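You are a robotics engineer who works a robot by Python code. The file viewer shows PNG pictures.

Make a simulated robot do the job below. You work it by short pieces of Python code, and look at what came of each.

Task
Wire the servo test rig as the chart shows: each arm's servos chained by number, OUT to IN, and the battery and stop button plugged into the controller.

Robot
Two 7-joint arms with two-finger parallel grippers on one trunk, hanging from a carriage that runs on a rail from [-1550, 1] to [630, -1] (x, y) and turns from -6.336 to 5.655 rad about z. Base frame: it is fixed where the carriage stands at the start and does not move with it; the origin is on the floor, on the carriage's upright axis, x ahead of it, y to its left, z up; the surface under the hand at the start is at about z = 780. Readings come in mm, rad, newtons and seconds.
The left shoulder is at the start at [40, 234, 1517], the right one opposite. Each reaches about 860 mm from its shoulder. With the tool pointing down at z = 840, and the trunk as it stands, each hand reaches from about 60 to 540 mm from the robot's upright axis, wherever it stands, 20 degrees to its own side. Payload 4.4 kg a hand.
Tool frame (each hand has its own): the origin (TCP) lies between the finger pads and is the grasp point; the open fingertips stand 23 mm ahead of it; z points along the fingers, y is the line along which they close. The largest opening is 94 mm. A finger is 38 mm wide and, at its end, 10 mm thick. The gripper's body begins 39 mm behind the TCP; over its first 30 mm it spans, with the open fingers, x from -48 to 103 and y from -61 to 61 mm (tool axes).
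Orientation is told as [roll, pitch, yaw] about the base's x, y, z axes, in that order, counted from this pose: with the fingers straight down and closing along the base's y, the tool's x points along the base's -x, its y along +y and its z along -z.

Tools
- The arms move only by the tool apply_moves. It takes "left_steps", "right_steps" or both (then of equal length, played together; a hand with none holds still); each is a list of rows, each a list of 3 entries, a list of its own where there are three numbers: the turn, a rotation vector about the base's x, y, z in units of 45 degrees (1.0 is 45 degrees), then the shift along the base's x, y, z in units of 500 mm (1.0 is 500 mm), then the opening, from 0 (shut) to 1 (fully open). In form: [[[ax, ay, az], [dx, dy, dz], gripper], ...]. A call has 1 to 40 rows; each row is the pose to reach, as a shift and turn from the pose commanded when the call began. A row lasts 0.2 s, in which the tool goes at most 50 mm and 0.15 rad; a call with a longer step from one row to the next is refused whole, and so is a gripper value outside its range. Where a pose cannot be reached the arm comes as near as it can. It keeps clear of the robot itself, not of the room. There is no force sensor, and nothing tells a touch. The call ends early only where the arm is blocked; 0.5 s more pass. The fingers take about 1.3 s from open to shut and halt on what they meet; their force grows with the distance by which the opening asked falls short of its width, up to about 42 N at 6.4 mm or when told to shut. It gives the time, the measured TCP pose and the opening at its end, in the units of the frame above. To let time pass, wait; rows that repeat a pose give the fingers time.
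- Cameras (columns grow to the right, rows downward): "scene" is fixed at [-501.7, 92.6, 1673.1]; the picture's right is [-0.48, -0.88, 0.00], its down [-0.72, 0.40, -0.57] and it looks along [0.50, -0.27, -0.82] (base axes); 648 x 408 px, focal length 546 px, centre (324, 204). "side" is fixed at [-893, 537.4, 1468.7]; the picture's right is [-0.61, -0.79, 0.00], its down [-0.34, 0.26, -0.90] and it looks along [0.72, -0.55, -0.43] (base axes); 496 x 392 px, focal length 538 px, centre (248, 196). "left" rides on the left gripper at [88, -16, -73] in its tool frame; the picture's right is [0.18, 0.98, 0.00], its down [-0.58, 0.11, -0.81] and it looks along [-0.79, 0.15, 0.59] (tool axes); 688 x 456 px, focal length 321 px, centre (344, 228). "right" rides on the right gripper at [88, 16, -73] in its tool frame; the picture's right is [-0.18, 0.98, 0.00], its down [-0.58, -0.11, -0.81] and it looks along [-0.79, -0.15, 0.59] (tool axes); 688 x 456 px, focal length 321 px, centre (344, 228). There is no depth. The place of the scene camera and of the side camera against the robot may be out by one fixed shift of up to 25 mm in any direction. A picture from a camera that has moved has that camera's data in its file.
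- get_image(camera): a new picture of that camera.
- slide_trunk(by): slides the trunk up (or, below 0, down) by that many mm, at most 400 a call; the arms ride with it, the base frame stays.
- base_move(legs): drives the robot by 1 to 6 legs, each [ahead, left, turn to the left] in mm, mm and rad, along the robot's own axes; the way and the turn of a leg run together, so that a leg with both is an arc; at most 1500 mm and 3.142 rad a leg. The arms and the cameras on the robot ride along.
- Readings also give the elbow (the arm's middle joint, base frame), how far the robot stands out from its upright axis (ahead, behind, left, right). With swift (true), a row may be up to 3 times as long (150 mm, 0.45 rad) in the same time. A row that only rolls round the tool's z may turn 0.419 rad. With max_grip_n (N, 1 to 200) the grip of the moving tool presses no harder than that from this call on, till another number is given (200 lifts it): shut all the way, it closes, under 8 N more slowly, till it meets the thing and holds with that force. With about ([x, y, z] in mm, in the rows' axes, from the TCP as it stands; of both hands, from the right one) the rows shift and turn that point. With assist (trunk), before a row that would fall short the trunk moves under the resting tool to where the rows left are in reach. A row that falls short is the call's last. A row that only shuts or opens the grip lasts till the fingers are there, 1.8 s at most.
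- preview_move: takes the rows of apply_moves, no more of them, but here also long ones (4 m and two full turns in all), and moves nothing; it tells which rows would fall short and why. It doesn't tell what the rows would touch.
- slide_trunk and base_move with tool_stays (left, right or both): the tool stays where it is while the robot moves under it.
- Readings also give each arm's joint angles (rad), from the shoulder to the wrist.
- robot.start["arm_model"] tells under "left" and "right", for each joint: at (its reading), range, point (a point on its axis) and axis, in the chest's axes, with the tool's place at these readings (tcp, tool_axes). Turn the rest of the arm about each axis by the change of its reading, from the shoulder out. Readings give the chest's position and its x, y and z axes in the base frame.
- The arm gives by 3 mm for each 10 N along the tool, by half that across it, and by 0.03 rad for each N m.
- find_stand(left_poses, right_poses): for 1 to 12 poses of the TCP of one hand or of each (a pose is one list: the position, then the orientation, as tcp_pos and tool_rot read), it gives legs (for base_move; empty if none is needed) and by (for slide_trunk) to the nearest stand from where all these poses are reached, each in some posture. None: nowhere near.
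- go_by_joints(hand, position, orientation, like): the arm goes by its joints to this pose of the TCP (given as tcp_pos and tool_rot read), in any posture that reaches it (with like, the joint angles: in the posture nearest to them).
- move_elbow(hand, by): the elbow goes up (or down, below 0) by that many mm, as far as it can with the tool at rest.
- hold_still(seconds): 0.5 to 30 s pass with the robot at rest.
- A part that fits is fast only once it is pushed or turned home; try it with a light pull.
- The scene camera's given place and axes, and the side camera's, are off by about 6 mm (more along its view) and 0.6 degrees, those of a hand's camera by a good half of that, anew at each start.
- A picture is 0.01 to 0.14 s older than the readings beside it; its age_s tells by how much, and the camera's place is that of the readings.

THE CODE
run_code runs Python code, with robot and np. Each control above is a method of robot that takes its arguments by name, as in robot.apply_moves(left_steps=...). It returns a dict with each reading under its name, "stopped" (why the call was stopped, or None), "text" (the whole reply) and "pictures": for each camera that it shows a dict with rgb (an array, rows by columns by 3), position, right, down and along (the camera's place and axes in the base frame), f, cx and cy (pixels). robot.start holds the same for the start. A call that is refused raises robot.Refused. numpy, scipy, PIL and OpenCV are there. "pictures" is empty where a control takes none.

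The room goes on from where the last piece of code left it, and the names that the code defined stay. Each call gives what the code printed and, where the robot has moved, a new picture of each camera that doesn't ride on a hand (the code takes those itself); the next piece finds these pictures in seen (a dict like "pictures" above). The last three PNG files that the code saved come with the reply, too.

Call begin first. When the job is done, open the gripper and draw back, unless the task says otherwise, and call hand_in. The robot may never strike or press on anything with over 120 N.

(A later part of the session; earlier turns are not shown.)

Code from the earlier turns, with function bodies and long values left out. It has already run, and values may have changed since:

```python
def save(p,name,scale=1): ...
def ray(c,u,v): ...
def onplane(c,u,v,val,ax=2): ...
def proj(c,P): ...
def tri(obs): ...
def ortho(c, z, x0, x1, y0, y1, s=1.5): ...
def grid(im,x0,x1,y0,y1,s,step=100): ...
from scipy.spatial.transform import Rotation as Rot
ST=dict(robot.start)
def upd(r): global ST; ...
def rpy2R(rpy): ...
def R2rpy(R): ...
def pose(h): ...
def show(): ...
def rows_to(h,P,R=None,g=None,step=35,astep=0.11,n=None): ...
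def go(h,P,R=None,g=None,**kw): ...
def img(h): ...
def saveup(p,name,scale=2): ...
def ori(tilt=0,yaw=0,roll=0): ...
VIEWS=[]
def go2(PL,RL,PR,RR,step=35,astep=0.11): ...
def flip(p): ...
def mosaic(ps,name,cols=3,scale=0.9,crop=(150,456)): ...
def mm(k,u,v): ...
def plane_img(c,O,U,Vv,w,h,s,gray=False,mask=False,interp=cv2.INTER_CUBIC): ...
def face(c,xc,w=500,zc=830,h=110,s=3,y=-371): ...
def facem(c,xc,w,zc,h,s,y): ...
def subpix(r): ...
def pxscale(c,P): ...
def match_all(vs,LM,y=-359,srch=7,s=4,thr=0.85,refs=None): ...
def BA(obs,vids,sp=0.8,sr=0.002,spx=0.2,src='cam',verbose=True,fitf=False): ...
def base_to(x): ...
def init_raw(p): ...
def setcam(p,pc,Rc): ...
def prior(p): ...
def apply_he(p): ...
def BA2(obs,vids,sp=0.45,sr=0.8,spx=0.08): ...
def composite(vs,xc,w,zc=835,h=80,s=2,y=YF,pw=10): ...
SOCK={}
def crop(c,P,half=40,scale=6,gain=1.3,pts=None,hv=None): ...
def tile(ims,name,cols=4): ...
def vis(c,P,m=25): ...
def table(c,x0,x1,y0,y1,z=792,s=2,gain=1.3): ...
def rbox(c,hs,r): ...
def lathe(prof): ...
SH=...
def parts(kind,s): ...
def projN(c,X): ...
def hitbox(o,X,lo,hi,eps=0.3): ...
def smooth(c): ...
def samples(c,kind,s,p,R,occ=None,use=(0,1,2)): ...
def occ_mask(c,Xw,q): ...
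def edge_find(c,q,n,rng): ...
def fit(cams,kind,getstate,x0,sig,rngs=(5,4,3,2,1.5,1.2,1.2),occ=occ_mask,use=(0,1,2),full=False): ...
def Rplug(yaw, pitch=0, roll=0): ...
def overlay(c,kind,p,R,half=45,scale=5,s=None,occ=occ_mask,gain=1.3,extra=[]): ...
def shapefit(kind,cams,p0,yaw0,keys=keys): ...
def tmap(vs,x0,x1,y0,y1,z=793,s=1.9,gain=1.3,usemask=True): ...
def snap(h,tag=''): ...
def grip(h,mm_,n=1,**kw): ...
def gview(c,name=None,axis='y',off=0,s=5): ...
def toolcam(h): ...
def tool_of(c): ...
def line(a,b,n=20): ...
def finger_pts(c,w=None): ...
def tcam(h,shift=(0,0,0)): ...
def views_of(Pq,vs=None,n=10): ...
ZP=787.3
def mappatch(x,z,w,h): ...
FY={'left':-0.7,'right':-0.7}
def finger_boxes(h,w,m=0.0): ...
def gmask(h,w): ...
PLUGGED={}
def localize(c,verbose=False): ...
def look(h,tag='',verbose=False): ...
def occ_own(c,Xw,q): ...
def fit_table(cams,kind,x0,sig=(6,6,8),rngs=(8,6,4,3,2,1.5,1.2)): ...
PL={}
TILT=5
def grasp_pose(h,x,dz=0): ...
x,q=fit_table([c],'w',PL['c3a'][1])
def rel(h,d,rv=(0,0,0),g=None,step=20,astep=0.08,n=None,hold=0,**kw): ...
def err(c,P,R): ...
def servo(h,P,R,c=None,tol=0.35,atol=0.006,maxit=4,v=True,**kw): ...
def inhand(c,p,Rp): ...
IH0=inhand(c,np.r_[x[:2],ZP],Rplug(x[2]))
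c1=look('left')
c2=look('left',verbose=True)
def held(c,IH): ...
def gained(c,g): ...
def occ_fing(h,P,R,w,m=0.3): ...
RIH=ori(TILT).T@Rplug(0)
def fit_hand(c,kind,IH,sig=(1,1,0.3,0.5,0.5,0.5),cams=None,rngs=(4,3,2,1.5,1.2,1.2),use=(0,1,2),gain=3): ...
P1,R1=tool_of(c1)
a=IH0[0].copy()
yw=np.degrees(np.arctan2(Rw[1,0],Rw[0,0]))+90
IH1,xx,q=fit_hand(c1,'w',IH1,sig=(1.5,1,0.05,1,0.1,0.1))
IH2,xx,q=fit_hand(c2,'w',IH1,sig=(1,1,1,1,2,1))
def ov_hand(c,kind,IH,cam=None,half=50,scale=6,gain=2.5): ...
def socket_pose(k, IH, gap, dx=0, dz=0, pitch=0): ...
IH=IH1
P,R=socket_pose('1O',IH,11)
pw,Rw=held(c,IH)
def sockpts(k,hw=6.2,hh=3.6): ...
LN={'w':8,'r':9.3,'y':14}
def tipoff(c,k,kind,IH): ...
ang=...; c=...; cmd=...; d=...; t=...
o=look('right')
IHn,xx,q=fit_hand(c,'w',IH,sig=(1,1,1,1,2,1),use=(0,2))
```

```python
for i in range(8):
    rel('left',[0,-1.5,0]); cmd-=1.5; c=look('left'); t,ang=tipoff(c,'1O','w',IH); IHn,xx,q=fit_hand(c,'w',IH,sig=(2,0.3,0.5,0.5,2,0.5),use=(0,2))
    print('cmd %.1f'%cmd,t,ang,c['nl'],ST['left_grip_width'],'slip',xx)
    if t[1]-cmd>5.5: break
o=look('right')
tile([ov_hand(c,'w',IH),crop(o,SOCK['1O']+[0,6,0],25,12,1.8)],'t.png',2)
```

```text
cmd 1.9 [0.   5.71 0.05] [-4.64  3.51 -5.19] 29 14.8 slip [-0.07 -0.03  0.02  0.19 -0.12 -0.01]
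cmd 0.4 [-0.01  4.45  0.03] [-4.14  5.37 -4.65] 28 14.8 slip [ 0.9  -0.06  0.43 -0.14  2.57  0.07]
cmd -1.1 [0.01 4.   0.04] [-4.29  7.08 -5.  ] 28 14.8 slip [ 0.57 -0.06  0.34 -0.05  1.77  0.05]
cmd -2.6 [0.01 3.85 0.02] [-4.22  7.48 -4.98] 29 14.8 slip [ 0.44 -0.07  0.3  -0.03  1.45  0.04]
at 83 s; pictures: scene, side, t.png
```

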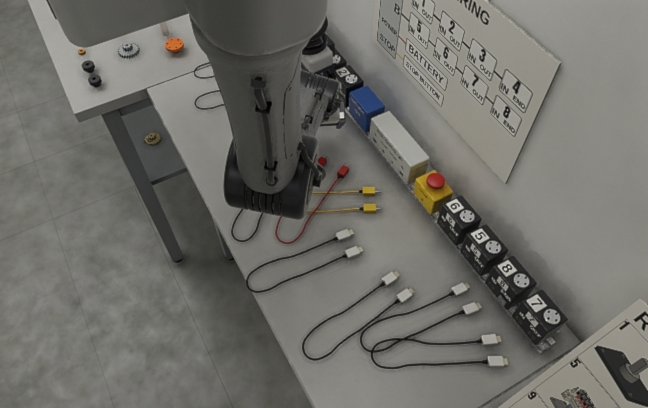

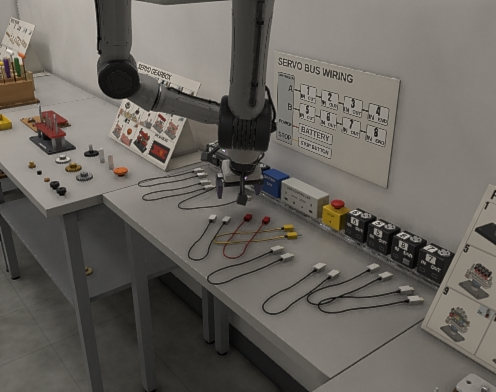

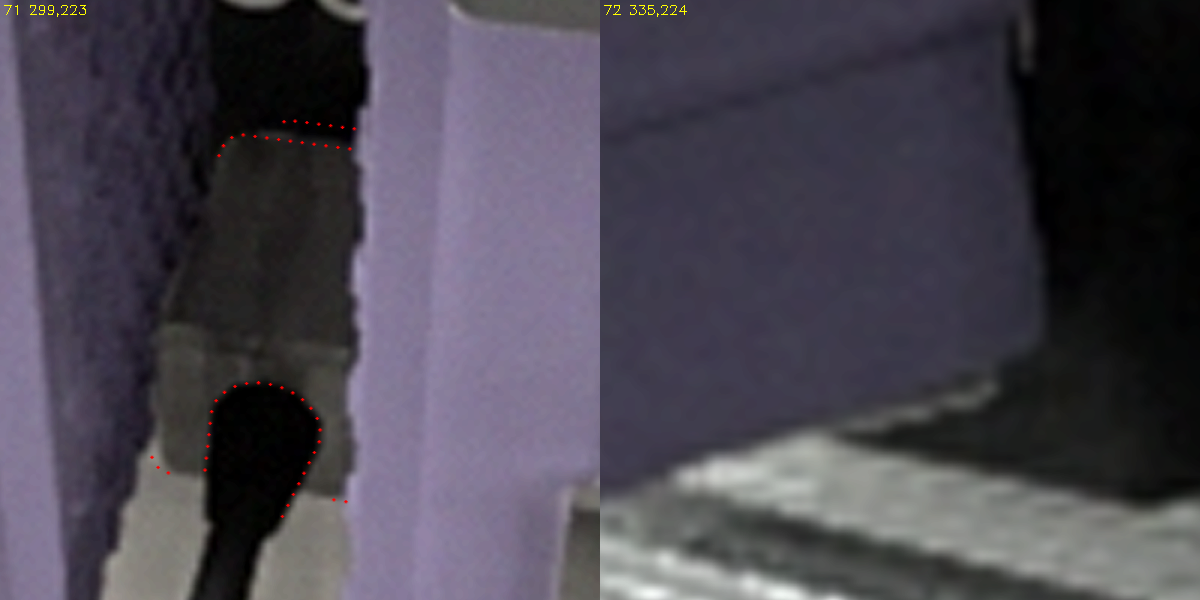

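```python
def slip(c,kind,IH):
    return fit_hand(c,kind,IH,sig=(3,0.3,0.05,0.3,0.1,0.3),use=(0,2))[1][0]
for i in range(8):
    rel('left',[0,-1.0,0]); cmd-=1.0; c=look('left'); t,ang=tipoff(c,'1O','w',IH); s_=slip(c,'w',IH)
    print('cmd %.1f'%cmd,t,ang,c['nl'],ST['left_grip_width'],'slip %.2f'%s_,'corr',c['corr'][:3])
    if t[1]-cmd>9 or s_<-1: break
o=look('right')
tile([ov_hand(c,'w',IH),crop(o,SOCK['1O']+[0,6,0],25,12,1.8)],'t.png',2)
```

```text
cmd -3.6 [-0.08  1.44  0.06] [-0.09  3.85 -4.88] 29 14.8 slip 0.05 corr [-0.25  0.66 -0.39]
cmd -4.6 [-0.07  0.42  0.03] [-0.54  5.63 -5.37] 29 14.8 slip 0.07 corr [ 0.32  0.66 -0.64]
cmd -5.6 [-0.05 -0.3  -0.02] [-0.62  4.35 -5.29] 27 14.8 slip 0.06 corr [ 0.12  0.46 -0.14]
cmd -6.6 [-0.05 -0.31 -0.01] [-0.42  4.9  -5.21] 27 14.8 slip 0.05 corr [ 0.05  0.65 -0.37]
cmd -7.6 [-0.05 -0.33 -0.02] [ 0.17  5.48 -4.84] 27 14.8 slip 0.06 corr [ 0.05  0.63 -0.43]
cmd -8.6 [-0.05 -0.32 -0.03] [ 0.46  6.71 -4.7 ] 27 14.8 slip 0.06 corr [-0.04  0.64 -0.37]
cmd -9.6 [-0.05 -0.37 -0.06] [-0.07  8.42 -5.48] 29 14.8 slip 0.06 corr [-0.55  0.06 -0.03]
at 86 s; pictures: scene, side, t.png
```

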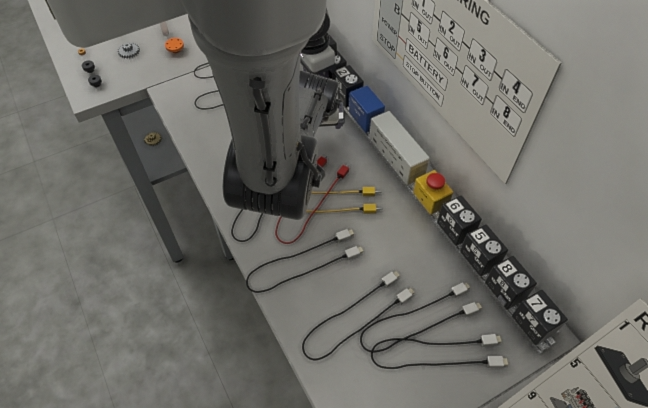

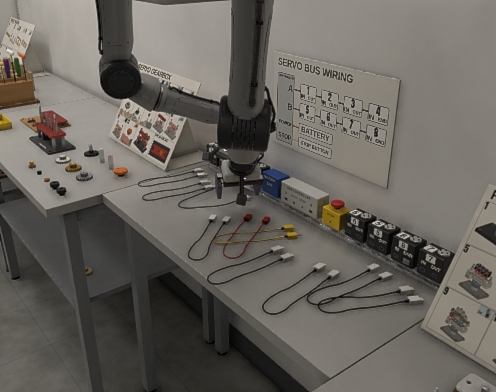

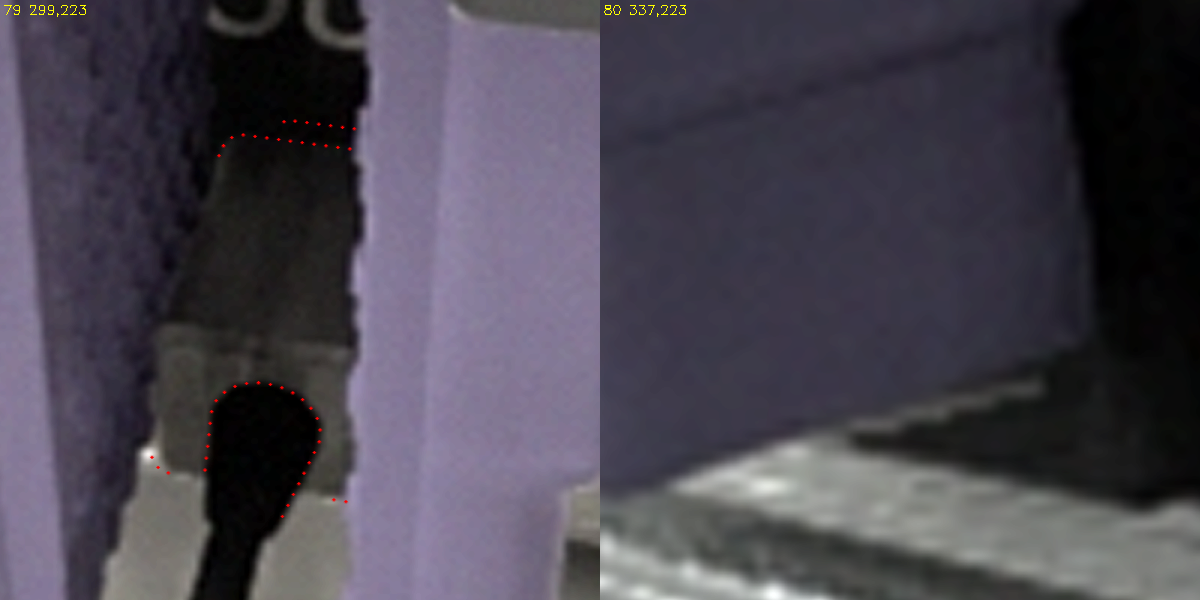

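```python
for d in (9.3,2.0,-2.0):
    rel('left',[0,d,0]); cmd+=d; c=look('left'); t,ang=tipoff(c,'1O','w',IH); print('cmd %.1f'%cmd,t,ang,'slip %.2f'%slip(c,'w',IH))
grip('left',21); c=look('left'); print(ST['left_grip_width'],tipoff(c,'1O','w',IH))
PLUGGED['1O']='w'
rel('left',[0,4,30],step=15); grip('left',50); c=look('left',verbose=True); o=look('right',verbose=True)
def fit_socket(cams,k,kind,gain=2):
    x,q=fit([gained(c,gain) for c in cams],kind,lambda x:(SH[kind],SOCK[k]+x[:3],Rplug(*x[3:6])),np.zeros(6),[0.3,3,0.1,1.5,1.5,0.5],rngs=(5,4,3,2,1.5,1.2),occ=occ_own,use=(0,2))
    return x,q
x,q=fit_socket([c],'1O','w'); print(x,q); print(fit_socket([o],'1O','w'))
tile([overlay(k,'w',SOCK['1O']+x[:3],Rplug(*x[3:]),half=50,scale=6,occ=occ_own,gain=1.6) for k in (c,o)],'t.png',2)
save(np.hstack([np.clip(c['rgb']*1.3,0,255).astype(np.uint8),o['rgb']]),'a.png',1.3)
```

```text
cmd -0.3 [-0.06 -0.34  0.08] [ 0.8  -2.46 -4.28] slip 0.07
cmd 1.7 [-0.05 -0.31  0.1 ] [ 0.64 -4.43 -3.75] slip 0.08
cmd -0.3 [-0.06 -0.32  0.06] [ 0.28 -3.49 -4.02] slip 0.06
20.8 (array([-0.73, -1.31,  0.44]), array([-0.13, -3.42, -4.29]))
loc left 33 rms 0.07 [0.49 0.78 0.13 0.37 0.71 0.48] [0.05 0.07 0.09]
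loc right 12 rms 0.06 [-0.98  0.24 -0.87  0.81  0.27  0.08] [0.2  0.27 0.19]
[ 0.03 -0.49  0.01 -0.09  0.72 -0.1 ] {'rms': 0.2700543782548927, 'n': 195.1668701171875, 'good': 0.9258343577384949, 'sd': array([0.08, 0.18, 0.1 , 0.24, 0.56, 0.4 ])}
(array([-0.  , -0.25,  0.01, -0.36,  0.13,  0.04]), {'rms': 0.29061665695220906, 'n': 109.12176513671875, 'good': 0.9161125421524048, 'sd': array([0.28, 0.34, 0.09, 1.11, 0.46, 0.46])})
at 90 s; pictures: scene, side, t.png, a.png
```

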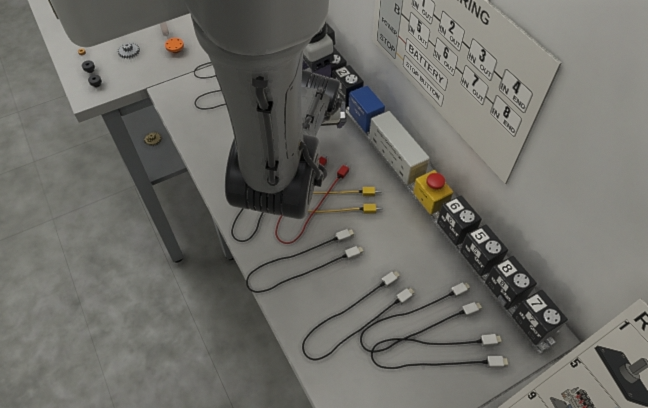

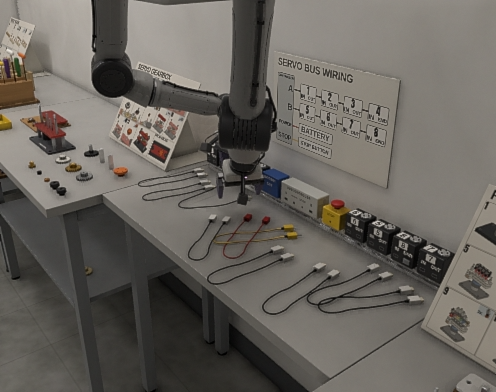

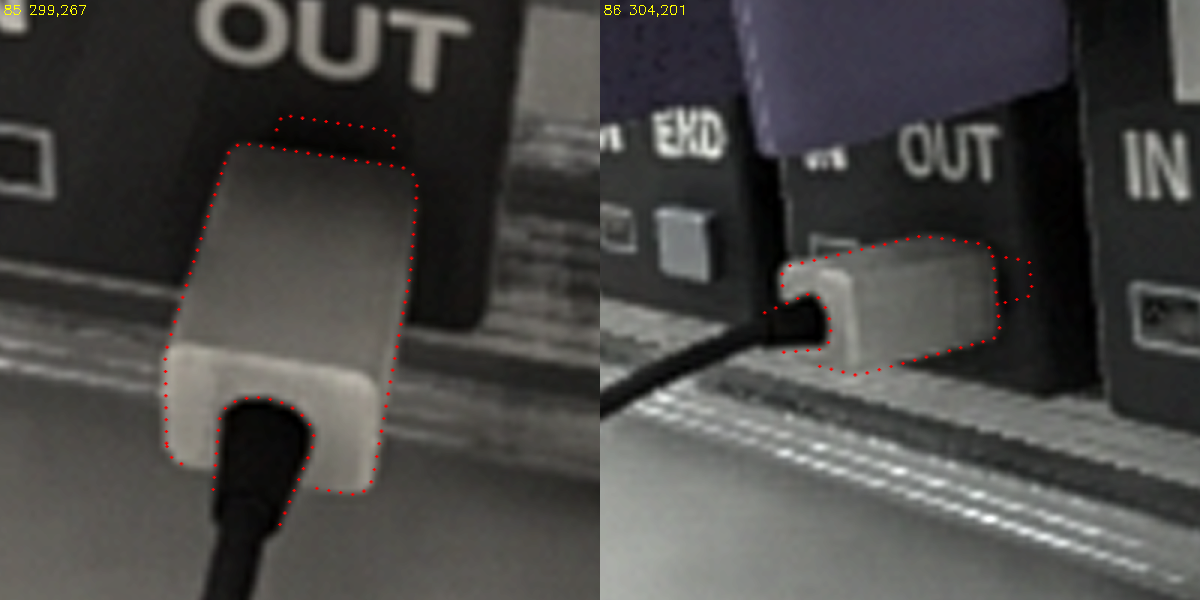

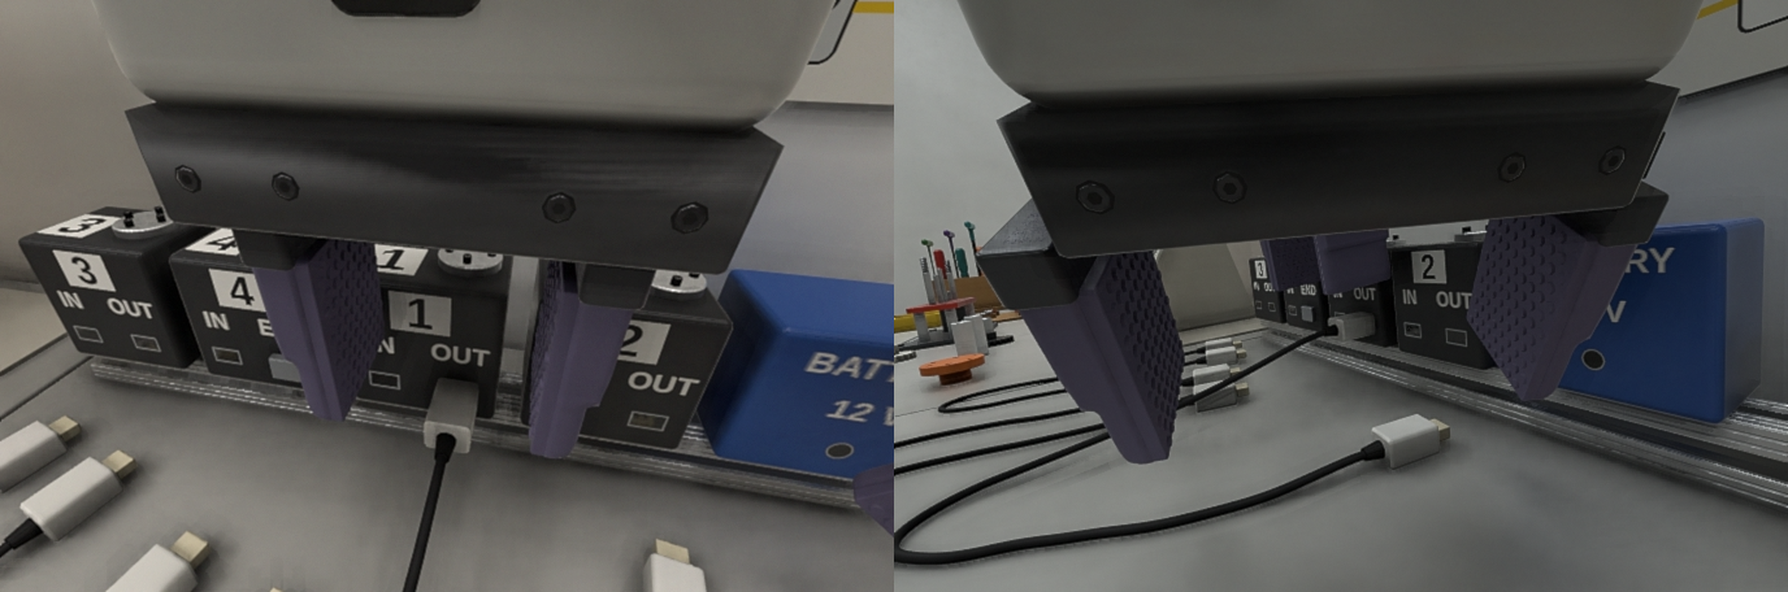

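```python
class Halt(Exception): pass
def chk(r):
    if r.get('stopped'): raise Halt(r['stopped'])
    return r
def find_plug(c,kind,x0,wide=False):
    best=None
    starts=[(0,0,0)]+([(a,b,g) for a in(-5,0,5) for b in(-6,0,6) for g in(-12,0,12) if (a,b,g)!=(0,0,0)] if wide else [])
    cg=gained(c,1.5)
    for s in starts:
        try: x,q=fit_table([cg],kind,np.array(x0)+s,rngs=(8,5,3,2,1.5,1.2))
        except Exception as e: continue
        if best is None or q['good']>best[1]['good']: best=(x,q)
        if q['good']>0.7 and q['rms']<0.35: break
    return best
LOG=[]
def hover(h,nm,dz=45,op=50):
    kind,x=PL[nm]; P,R=grasp_pose(h,x,dz); P=P+[0,max(0,-300-P[1]),0]
    p0,_=pose(h)
    if np.linalg.norm((P-p0)[:2])>15:
        zs=max(P[2],868)
        if p0[2]<zs-8: chk(go(h,[p0[0],max(p0[1],-318),zs]))
        chk(go(h,[P[0],P[1],zs],R,g=op/94))
    chk(go(h,P,R,g=op/94)); 
    if abs(ST[h+'_grip_width']-op)>2: grip(h,op)
    c=look(h); x,q=find_plug(c,kind,x,wide=True)
    print('hover',nm,x,'rms %.2f good %.2f'%(q['rms'],q['good']),'nl',c['nl'])
    LOG.append(overlay(c,kind,np.r_[x[:2],ZP],Rplug(x[2]),half=75,scale=3,occ=occ_own,gain=1.5))
    if q['good']<0.5 or q['rms']>0.45: raise Halt('poor plug fit')
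    PL[nm]=(kind,x); return c
HOLD={}
def pick(h,nm,c=None,op=26,fwd=0.0):
    kind,x=PL[nm]; f=Rplug(x[2])[:,0]*fwd
    grip(h,op); c=look(h)
    P,R=grasp_pose(h,x,17); P-=f; d,rv=err(c,P,R); chk(rel(h,d,rv)); c=look(h)
    x2,q=fit_table([gained(c,2)],kind,x,rngs=(3,2,1.5,1.2))
    if abs(x2-x)[:2].max()>1.5: raise Halt('plug moved %s'%(x2-x))
    x=(x+x2)/2
    P,R=grasp_pose(h,x,3); P-=f; d,rv=err(c,P,R); chk(rel(h,d,rv if abs(rv).max()>0.012 else (0,0,0),step=10)); c=look(h)
    x2,q=fit_table([gained(c,2)],kind,x,rngs=(3,2,1.5,1.2))
    if abs(x2-x)[:2].max()>1.5: raise Halt('plug moved %s'%(x2-x))
    P,R=grasp_pose(h,x,0); P-=f; d,rv=err(c,P,R); chk(rel(h,d)); c=look(h); d,rv=err(c,P,R)
    if abs(d).max()>1.3: chk(rel(h,d*0.8)); c=look(h); d,rv=err(c,P,R)
    if abs(d).max()>1.6: raise Halt('grasp pose not reached %s'%d)
    grip(h,0); w=ST[h+'_grip_width']; c1=look(h)
    P1,R1=tool_of(c1); a=R1.T@(np.r_[x[:2],ZP]-P1); a[1]=FY[h]; pw=P1+R1@a; pw[2]=ZP
    Rw=R1@RIH; yw=np.degrees(np.arctan2(Rw[1,0],Rw[0,0]))+90
    IH,xx,q=fit_hand(c1,kind,inhand(c1,pw,Rplug(yw)),sig=(1.5,1,0.05,0.4,0.1,0.1),use=(0,2))
    print('pick',nm,'d',d,'w',w,'IH',IH[0],'fit',xx[:4],'rms %.2f'%q['rms'])
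    HOLD[h]=(nm,kind,IH); LOG.append(ov_hand(c1,kind,IH,half=45,scale=5))
    if not 13.5<w<16.5: raise Halt('odd width')
    chk(rel(h,[0,max(0,-300-P1[1])*0.5,25],step=12)); chk(rel(h,[0,max(0,-300-P1[1])*0.5,25],step=25))
    return IH
def carry(h,k,gap=20,up=28,via=None):
    nm,kind,IH=HOLD[h]; gap=gap+LN[kind]-8; P,R=socket_pose(k,IH,gap)
    if via is not None:
        for v in via: chk(go(h,v,step=25))
    chk(go(h,P+[0,8,up],R,step=25,astep=0.08)); c=look(h)
    IH2,xx,q=fit_hand(c,kind,IH,sig=(2,0.3,0.05,0.3,0.1,0.3),use=(0,2))
    print('carry',k,'slip',xx[:4],'rms %.2f good %.2f'%(q['rms'],q['good']),'nl',c['nl'])
    if abs(xx[:2]).max()>0.6 or q['rms']>0.55: LOG.append(ov_hand(c,kind,IH,half=45,scale=5)); raise Halt('plug shifted in hand')
    return c
def insert(h,k,c=None,gap=20,maxlag=10,tip_gap=3):
    nm,kind,IH=HOLD[h]; ln=LN[kind]; c=c or look(h)
    P,R=socket_pose(k,IH,ln+tip_gap+4); d,rv=err(c,P,R); chk(rel(h,d,rv,step=12)); c=look(h)
    P,R=socket_pose(k,IH,ln+tip_gap); d,rv=err(c,P,R); chk(rel(h,d,rv*0.5 if abs(rv).max()>0.009 else (0,0,0))); c=look(h)
    t,ang=tipoff(c,k,kind,IH)
    for i in range(8):
        if t[1]<ln+1.6 and max(abs(t[0]),abs(t[2]))<0.35: break
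        chk(rel(h,[-t[0]*0.65,-np.clip(t[1]-ln-0.9,0,1.2),-t[2]*0.65])); c=look(h); t,ang=tipoff(c,k,kind,IH)
    print('aim',k,t,ang,'nl',c['nl'],'it',i); LOG.append(ov_hand(c,kind,IH,half=45,scale=5))
    if max(abs(t[0]),abs(t[2]))>0.6 or c['nl']<4: raise Halt('not aimed')
    return push(h,k,t[1],maxlag)
CMD={}
def push(h,k,cmd,maxlag=10):
    nm,kind,IH=HOLD[h]; ln=LN[kind]; tr=[]; c=look(h); t,ang=tipoff(c,k,kind,IH); ok=False; s_=0; prev=t[1]; still=0
    for i in range(30):
        st=1.5
        d=[-t[0]*0.5,-st,-t[2]*0.5] if t[1]>ln-0.3 else [0,-st,0]
        chk(rel(h,d)); cmd-=st; CMD[h]=cmd; c=look(h); t,ang=tipoff(c,k,kind,IH); lag=t[1]-cmd
        if lag>3: s_=slip(c,kind,IH)
        g=t[1]-s_; tr.append('%.1f/%.1f'%(g,lag)); still=still+1 if abs(prev-g)<0.12 else 0; prev=g
        if g<0.1 and still>=1 and lag>6.5: ok=True; break
        if lag>maxlag or s_<-1.2 or (g>ln-1.0 and lag>4): break
    print('push gap/lag',' '.join(tr),'| t',t,ang,'slip %.2f'%s_)
    if not ok:
        chk(rel(h,[0,lag,0])); CMD[h]=cmd+lag; LOG.append(ov_hand(c,kind,IH,half=45,scale=5)); raise Halt('not seated')
    chk(rel(h,[0,lag+2,0])); c=look(h); t2,_=tipoff(c,k,kind,IH); chk(rel(h,[0,-2,0])); print('after light pull gap %.2f'%(t2[1]-slip(c,kind,IH)))
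    return c
def release(h,k,op=20.5):
    nm,kind,IH=HOLD.pop(h); grip(h,op); PLUGGED[k]=kind; PL.pop(nm,None)
    chk(rel(h,[0,4,30],step=15)); grip(h,50); c=look(h); x,q=fit_socket([c],k,kind)
    print('seated',k,x,'rms %.2f good %.2f'%(q['rms'],q['good']))
    LOG.append(overlay(c,kind,SOCK[k]+x[:3],Rplug(*x[3:]),half=75,scale=3,occ=occ_own,gain=1.5)); return c
def flush(name='log.png'):
    if LOG: tile(LOG,name,min(4,len(LOG))); LOG.clear()
def run(f):
    try: f()
    except Halt as e: print('HALT:',e)
    finally: flush()
go('right',[60,-220,900],ori(15,30)); go('right',[-80,-200,930],ori(5,0))
def job():
    hover('left','c3b'); pick('left','c3b'); c=carry('left','2I'); insert('left','2I',c); release('left','2I')
run(job); show()
```

```text
hover c3b [ 209.17 -327.22   -8.61] rms 0.24 good 0.81 nl 26
pick c3b d [-0.34 -0.24 -0.27] w 14.5 IH [-22.06  -0.57  21.03] fit [ 0.18  0.13  0.   -0.07] rms 0.30
carry 2I slip [ 0.07 -0.11  0.    0.02] rms 0.36 good 0.87 nl 41
aim 2I [-0.12  8.89  0.33] [-1.01 -0.81 -0.5 ] nl 24 it 6
push gap/lag 7.8/0.4 7.6/1.7 6.3/1.9 5.9/3.0 4.6/3.2 4.3/4.3 3.6/5.2 0.6/3.7 0.6/5.2 -0.4/5.7 -0.4/7.2 | t [ 0.13 -0.39 -0.18] [-0.3   8.89 -1.21] slip 0.01
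after light pull gap -0.45
seated 2I [ 0.04 -0.44  0.01 -0.04  0.63 -0.01] rms 0.25 good 0.91
left [249.4, -332.1, 869.6] [0.002, -0.081, -1.57] w 49.8 q [-0.082, 0.232, -0.426, 1.468, 0.148, -1.223, 0.398] el [362.0, -33.9, 1148.6]
right [-80.3, -199.7, 929.2] [-0.001, -0.081, -1.568] w 93.8 q [-0.52, -0.023, -0.274, 1.894, -0.178, -1.318, 0.271] el [-167.1, 115.5, 1177.4]
t 114.3 base [49.4, -1.2, -1.559] out [379.0, 191.0, 382.0, 293.0] chest [51.1, -0.1, 1517.1]
at 114 s; pictures: scene, side, log.png
```

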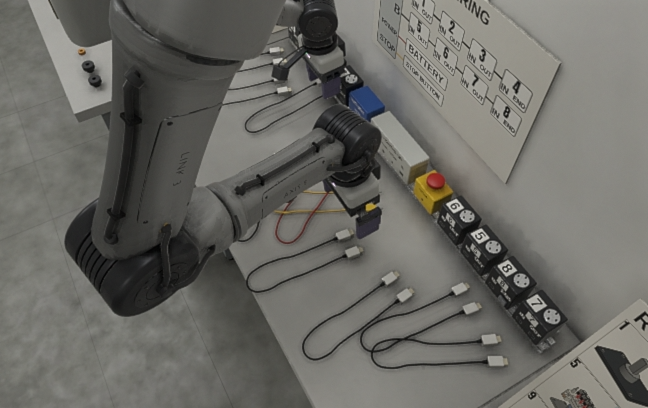

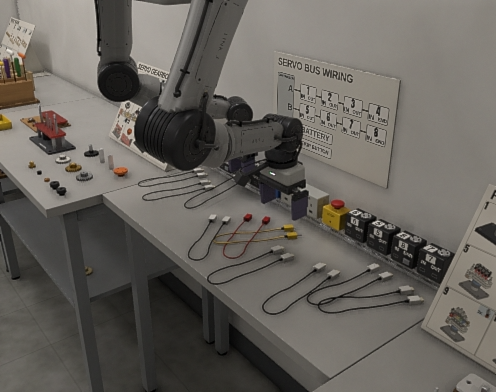

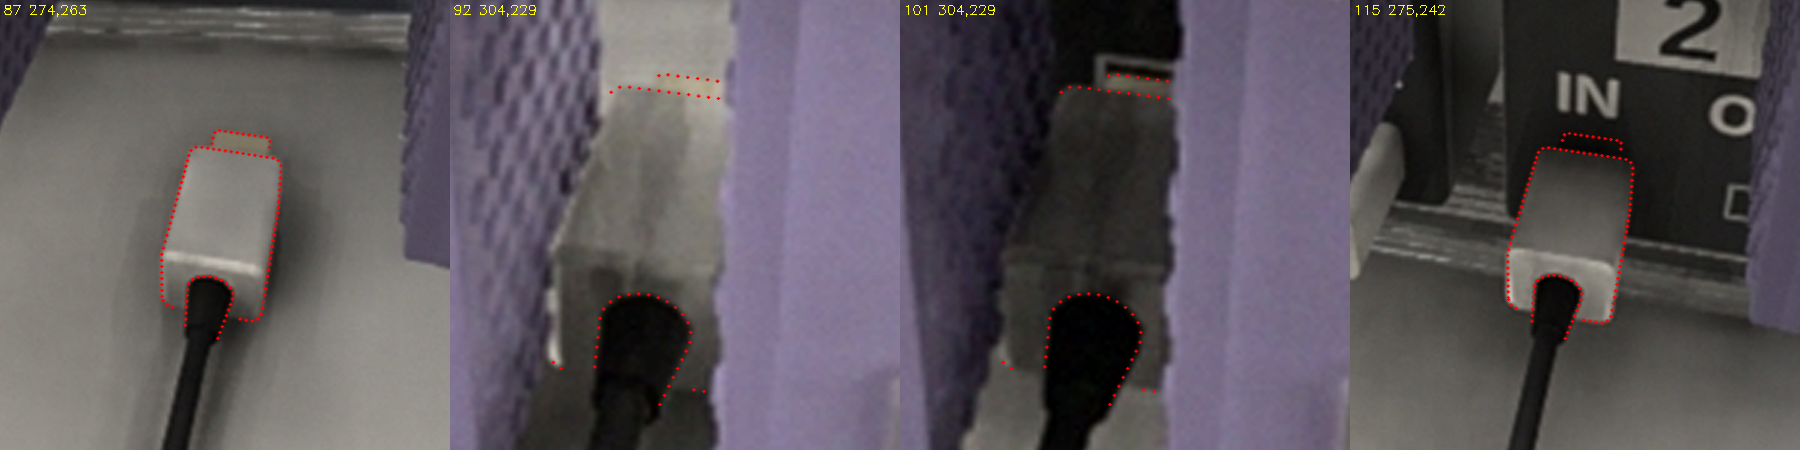

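```python
go('left',[260,-280,920],ori(5)); base_to(130); grip('left',94)
E=[]
for P,o in(([380,-270,930],(25,50)),([390,-200,960],(30,30)),([420,-290,1000],(30,70))):
    go('left',P,ori(*o)); E.append(look('left')); print(ST['left_elbow'],E[-1]['nl'])
go('left',[400,-270,900],ori(5)); show()
mosaic(E,'m.png',cols=2,scale=1.4,crop=(140,456))
```

```text
[371.2, 88.6, 1162.1] 20
[441.8, 165.2, 1208.9] 26
[336.9, 63.4, 1155.7] 0
left [400.4, -270.6, 899.8] [0.003, -0.089, -1.573] w 93.9 q [-0.297, 0.365, -0.286, 1.716, 0.225, -1.243, 0.323] el [488.3, 41.1, 1170.2]
right [-0.6, -198.5, 929.0] [-0.001, -0.081, -1.568] w 93.8 q [-0.52, -0.023, -0.274, 1.894, -0.178, -1.318, 0.271] el [-89.1, 119.3, 1176.7]
t 126.7 base [127.4, -2.3, -1.555] out [318.0, 191.0, 433.0, 293.0] chest [129.5, 0.5, 1516.2]
at 127 s; pictures: scene, side, m.png
```

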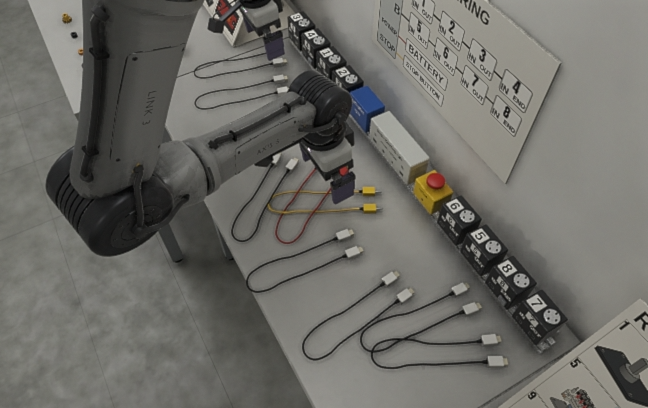

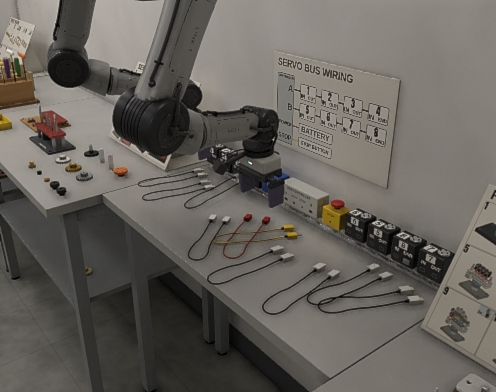

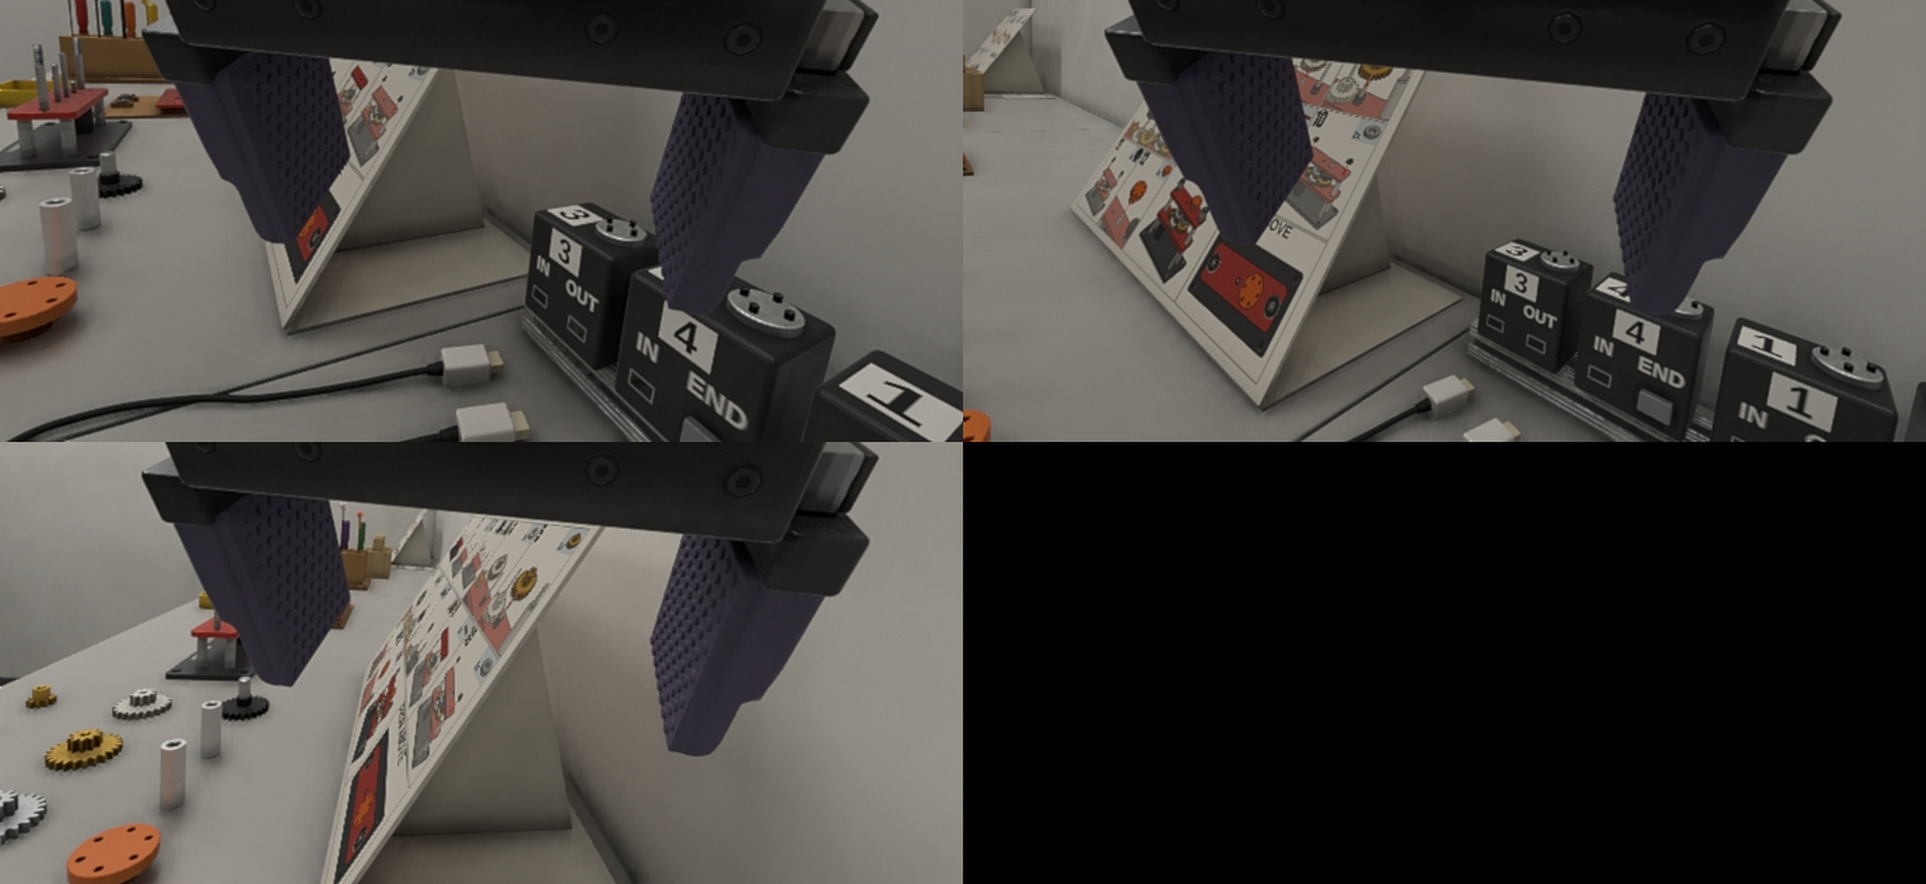

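```python
def m2(k,u,v): return (u/1.4-688*(k%2), v/1.4-316*(k//2)+140)
pc=tri([(E[0],*m2(0,283,328)),(E[1],*m2(1,1260,404))]); print(pc)
for xx_ in (520,525,530):
    print(xx_,onplane(E[0],*m2(0,441,70),xx_,0),onplane(E[1],*m2(1,1419,70),xx_,0),onplane(E[2],*m2(2,598,527),xx_,0),onplane(E[2],*m2(2,336,882),xx_,0))
def job():
    hover('left','c1b'); pick('left','c1b'); c=carry('left','4I'); insert('left','4I',c); release('left','4I')
run(job); show()
```

```text
(array([ 533.14, -237.82,  787.31]), [array([ 0.1, -0.2]), array([-0. ,  0.2])])
520 [ 520.   -319.97  937.49] [ 520.   -329.33  981.63] [ 520.   -366.04 1020.64] [ 520.   -251.81  834.87]
525 [ 525.   -322.3   937.01] [ 525.   -334.76  981.6 ] [ 525.   -368.35 1020.65] [ 525.   -251.39  830.44]
530 [ 530.   -324.63  936.54] [ 530.   -340.2   981.58] [ 530.   -370.65 1020.65] [ 530.   -250.97  826.02]
hover c1b [ 422.63 -319.44  -15.27] rms 0.30 good 0.83 nl 7
pick c1b d [1.04 0.17 0.02] w 14.6 IH [-22.03  -0.7   20.64] fit [ 0.19  0.    0.   -0.05] rms 0.28
carry 4I slip [0.09 0.01 0.   0.03] rms 0.31 good 0.93 nl 14
aim 4I [0.23 8.72 0.35] [ 3.56 -3.05  1.33] nl 12 it 2
push gap/lag 7.9/0.7 7.0/1.3 6.8/2.5 6.4/3.8 4.9/3.8 4.4/4.8 3.9/5.8 1.4/4.8 -0.2/4.7 -0.2/6.2 -0.2/7.7 | t [ 0.01 -0.1   0.16] [ 2.5   6.85 -0.25] slip 0.11
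after light pull gap -0.17
seated 4I [ 0.02 -0.42  0.   -0.02  0.92  0.05] rms 0.26 good 0.92
left [389.5, -331.8, 870.1] [0.007, -0.086, -1.569] w 49.6 q [-0.112, 0.295, -0.321, 1.473, 0.22, -1.197, 0.288] el [460.7, -23.3, 1154.5]
right [-1.6, -198.0, 927.4] [0.0, -0.083, -1.567] w 93.8 q [-0.52, -0.023, -0.274, 1.894, -0.178, -1.318, 0.271] el [-89.1, 119.3, 1176.7]
t 148.2 base [127.4, -2.3, -1.555] out [380.0, 191.0, 406.0, 293.0] chest [129.0, -0.0, 1517.3]
at 148 s; pictures: scene, side, log.png
```

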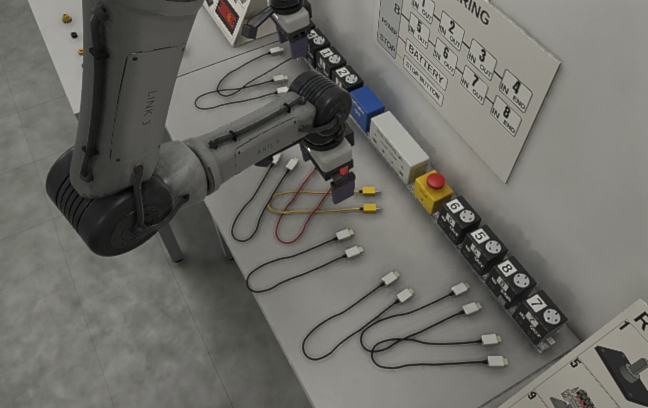

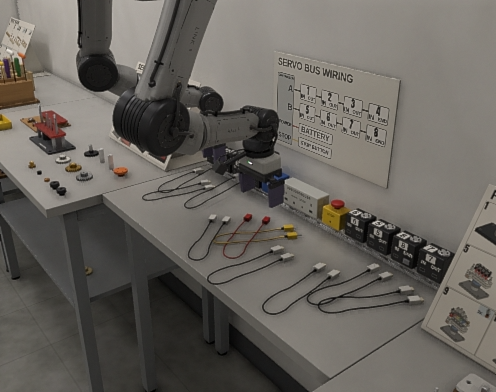

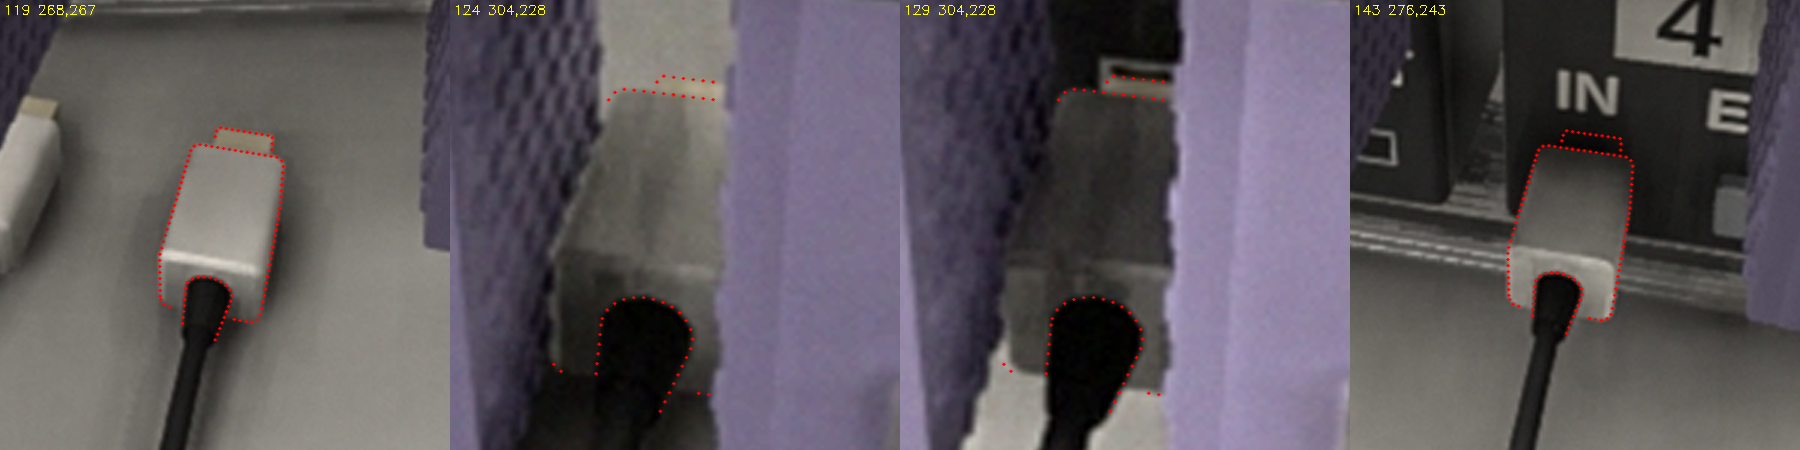

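```python
def job():
    hover('left','c1a',op=46); pick('left','c1a'); c=carry('left','3O'); insert('left','3O',c); release('left','3O')
run(job); show()
go('left',[390,-250,900],ori(0),g=1.0); c=look('left'); save(np.clip(c['rgb'][150:]*1.3,0,255).astype(np.uint8),'a.png',1.6)
```

```text
hover c1a [ 462.54 -331.28   -7.58] rms 0.23 good 0.86 nl 13
pick c1a d [-0.99 -0.25  0.26] w 14.7 IH [-21.18  -0.82  19.43] fit [-0.4  -0.12 -0.    0.03] rms 0.28
carry 3O slip [ 0.02 -0.05 -0.    0.07] rms 0.25 good 0.95 nl 14
aim 3O [-0.31  7.52  0.25] [ 2.47 -7.3  -3.24] nl 9 it 6
push gap/lag 7.4/1.4 6.1/1.6 5.3/2.3 5.4/3.8 4.9/4.8 1.7/3.1 0.8/3.7 0.8/5.2 0.8/6.7 0.6/8.1 0.8/9.7 0.6/11.1 | t [0.02 0.59 0.47] [ 2.26 13.07 -2.92] slip -0.05
HALT: not seated
left [429.3, -336.4, 839.2] [-0.005, -0.084, -1.572] w 14.7 q [-0.07, 0.326, -0.3, 1.309, 0.302, -1.075, 0.197] el [477.1, -41.4, 1157.5]
right [-1.1, -198.9, 928.5] [0.0, -0.082, -1.567] w 93.8 q [-0.52, -0.023, -0.274, 1.895, -0.178, -1.318, 0.271] el [-89.1, 119.3, 1176.7]
t 167.1 base [127.5, -2.3, -1.555] out [385.0, 191.0, 417.0, 293.0] chest [128.7, 0.7, 1516.5]
at 169 s; pictures: scene, side, log.png, a.png
```

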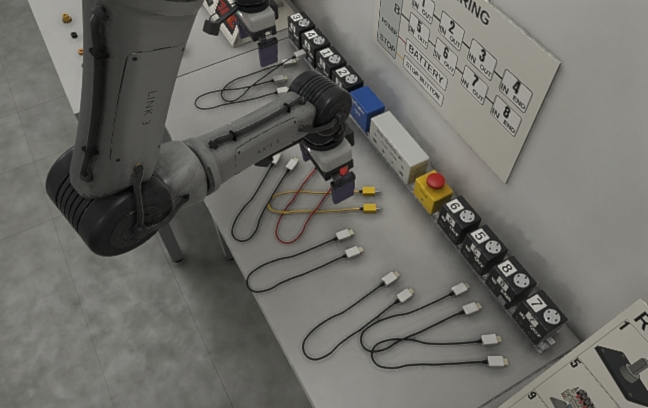

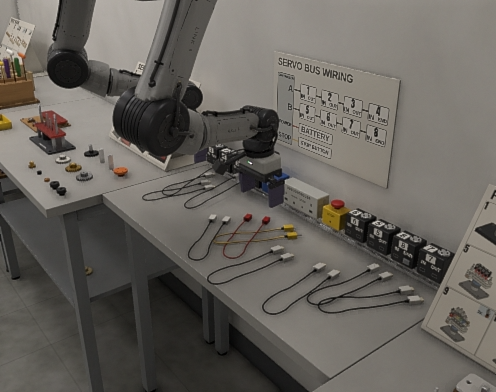

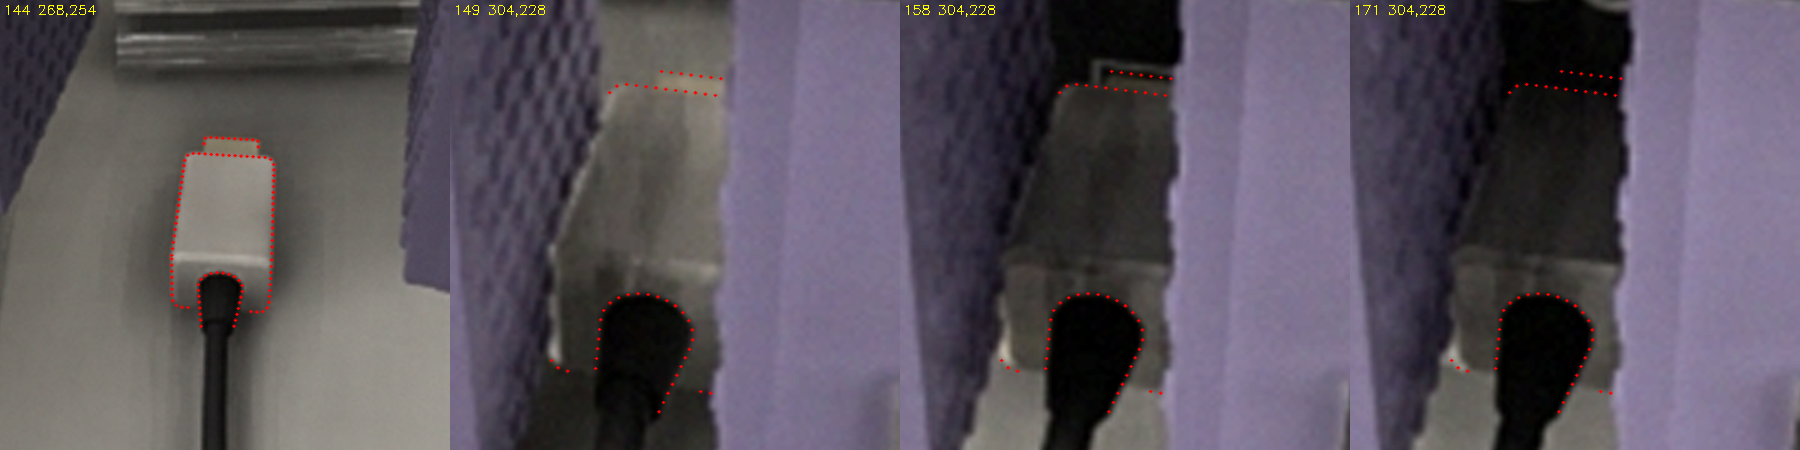

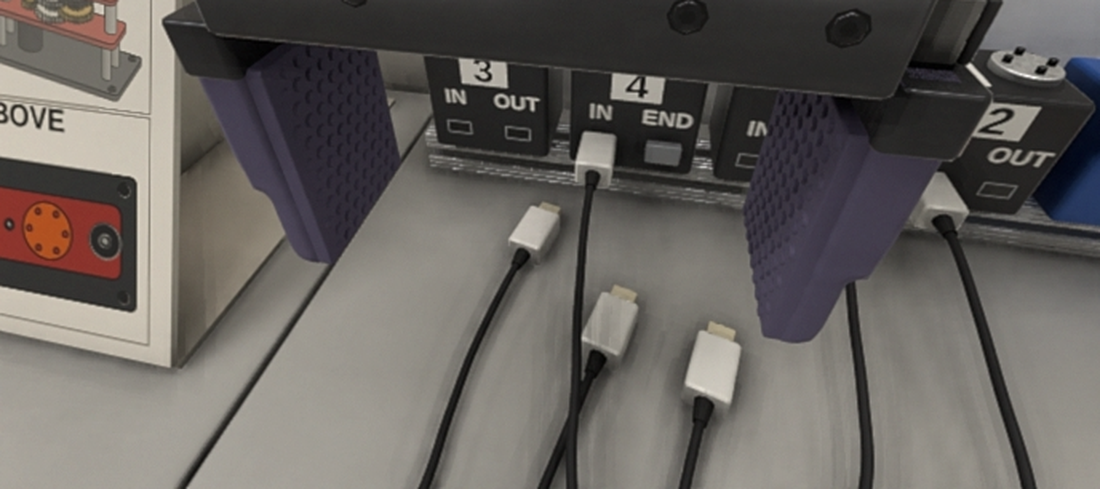

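```python
HOLD.pop('left',None)
for i in range(144,151):
    k=VIEWS[i]; print(i,k['nl'],k.get('corr'),k['sd'],tool_of(k)[0],k['P'])
print(fit_socket([c],'4I','w'))
g=onplane(c,545/1.6,208/1.6+150,793); print(g)
x,q=find_plug(c,'w',[g[0],g[1],-18],wide=True); print(x,q); PL['c1a']=('w',x)
for nm in('c2a','c2b'):
    x,q=find_plug(c,'w',PL[nm][1],wide=True); print(nm,x,q['good']); PL[nm]=('w',x)
go('left',[405,-285,875],ori(0)); c2=look('left'); print(fit_socket([c2],'4I','w'))
x,q=fit_table([gained(c,1.5),gained(c2,1.5)],'w',PL['c1a'][1]); print(x,q)
tile([overlay(c2,'w',np.r_[x[:2],ZP],Rplug(x[2]),half=110,scale=3.5,occ=occ_own,gain=1.5)],'t.png',1)
```

```text
144 13 [-0.1   0.3  -0.44  0.18 -1.48 -0.65] [0.14 0.15 0.17] [ 467.02 -297.92  850.54] [ 467.6 -297.5  851.5]
145 11 [ 0.04  0.24 -0.46  0.15 -1.1  -0.59] [0.15 0.17 0.18] [ 467.3  -298.19  850.59] [ 467.7 -297.7  851.5]
146 2 [-0.57  0.47 -0.49  0.32 -0.27 -0.44] [0.26 0.33 0.2 ] [ 467.16 -307.7   822.05] [ 467.3 -308.3  822.3]
147 2 [-0.75  0.55  0.01  0.03 -0.26 -0.6 ] [0.26 0.33 0.19] [ 465.59 -307.63  809.19] [ 466.7 -307.9  808.7]
148 1 None [0.45 0.45 0.45] [ 467.36 -307.45  805.84] [ 468.1 -306.9  805.8]
149 1 None [0.45 0.45 0.45] [ 467.01 -308.56  804.87] [ 466.3 -308.6  804.7]
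150 14 [-0.3   0.4   0.32 -0.16  0.54 -0.18] [0.14 0.15 0.16] [ 429.71 -308.83  864.92] [ 430.3 -309.2  864. ]
(array([ 0.1 , -0.73,  0.01,  0.07,  0.96, -0.03]), {'rms': 0.29198250668983555, 'n': 118.86820983886719, 'good': 0.9471583366394043, 'sd': array([0.13, 0.34, 0.1 , 0.44, 0.86, 0.47])})
[ 411.56 -339.71  793.  ]
[ 410.83 -338.37  -13.02] {'rms': 0.25615519867962133, 'n': 119.13699340820312, 'good': 0.8061948418617249, 'sd': array([0.15, 0.13, 0.46])}
c2a [ 370.97 -295.72  -14.22] 0.7620381116867065
c2b [ 332.2  -285.81  -14.57] 0.8679400682449341
(array([ 0.08, -0.53,  0.01,  0.15,  0.93,  0.01]), {'rms': 0.2537521741299889, 'n': 153.0, 'good': 0.9934640526771545, 'sd': array([0.12, 0.26, 0.1 , 0.35, 0.67, 0.46])})
[ 410.86 -338.36  -13.08] {'rms': 0.2380770870907057, 'n': 272.90362548828125, 'good': 0.8353267908096313, 'sd': array([0.09, 0.08, 0.27])}
at 169 s; pictures: scene, side, t.png
```

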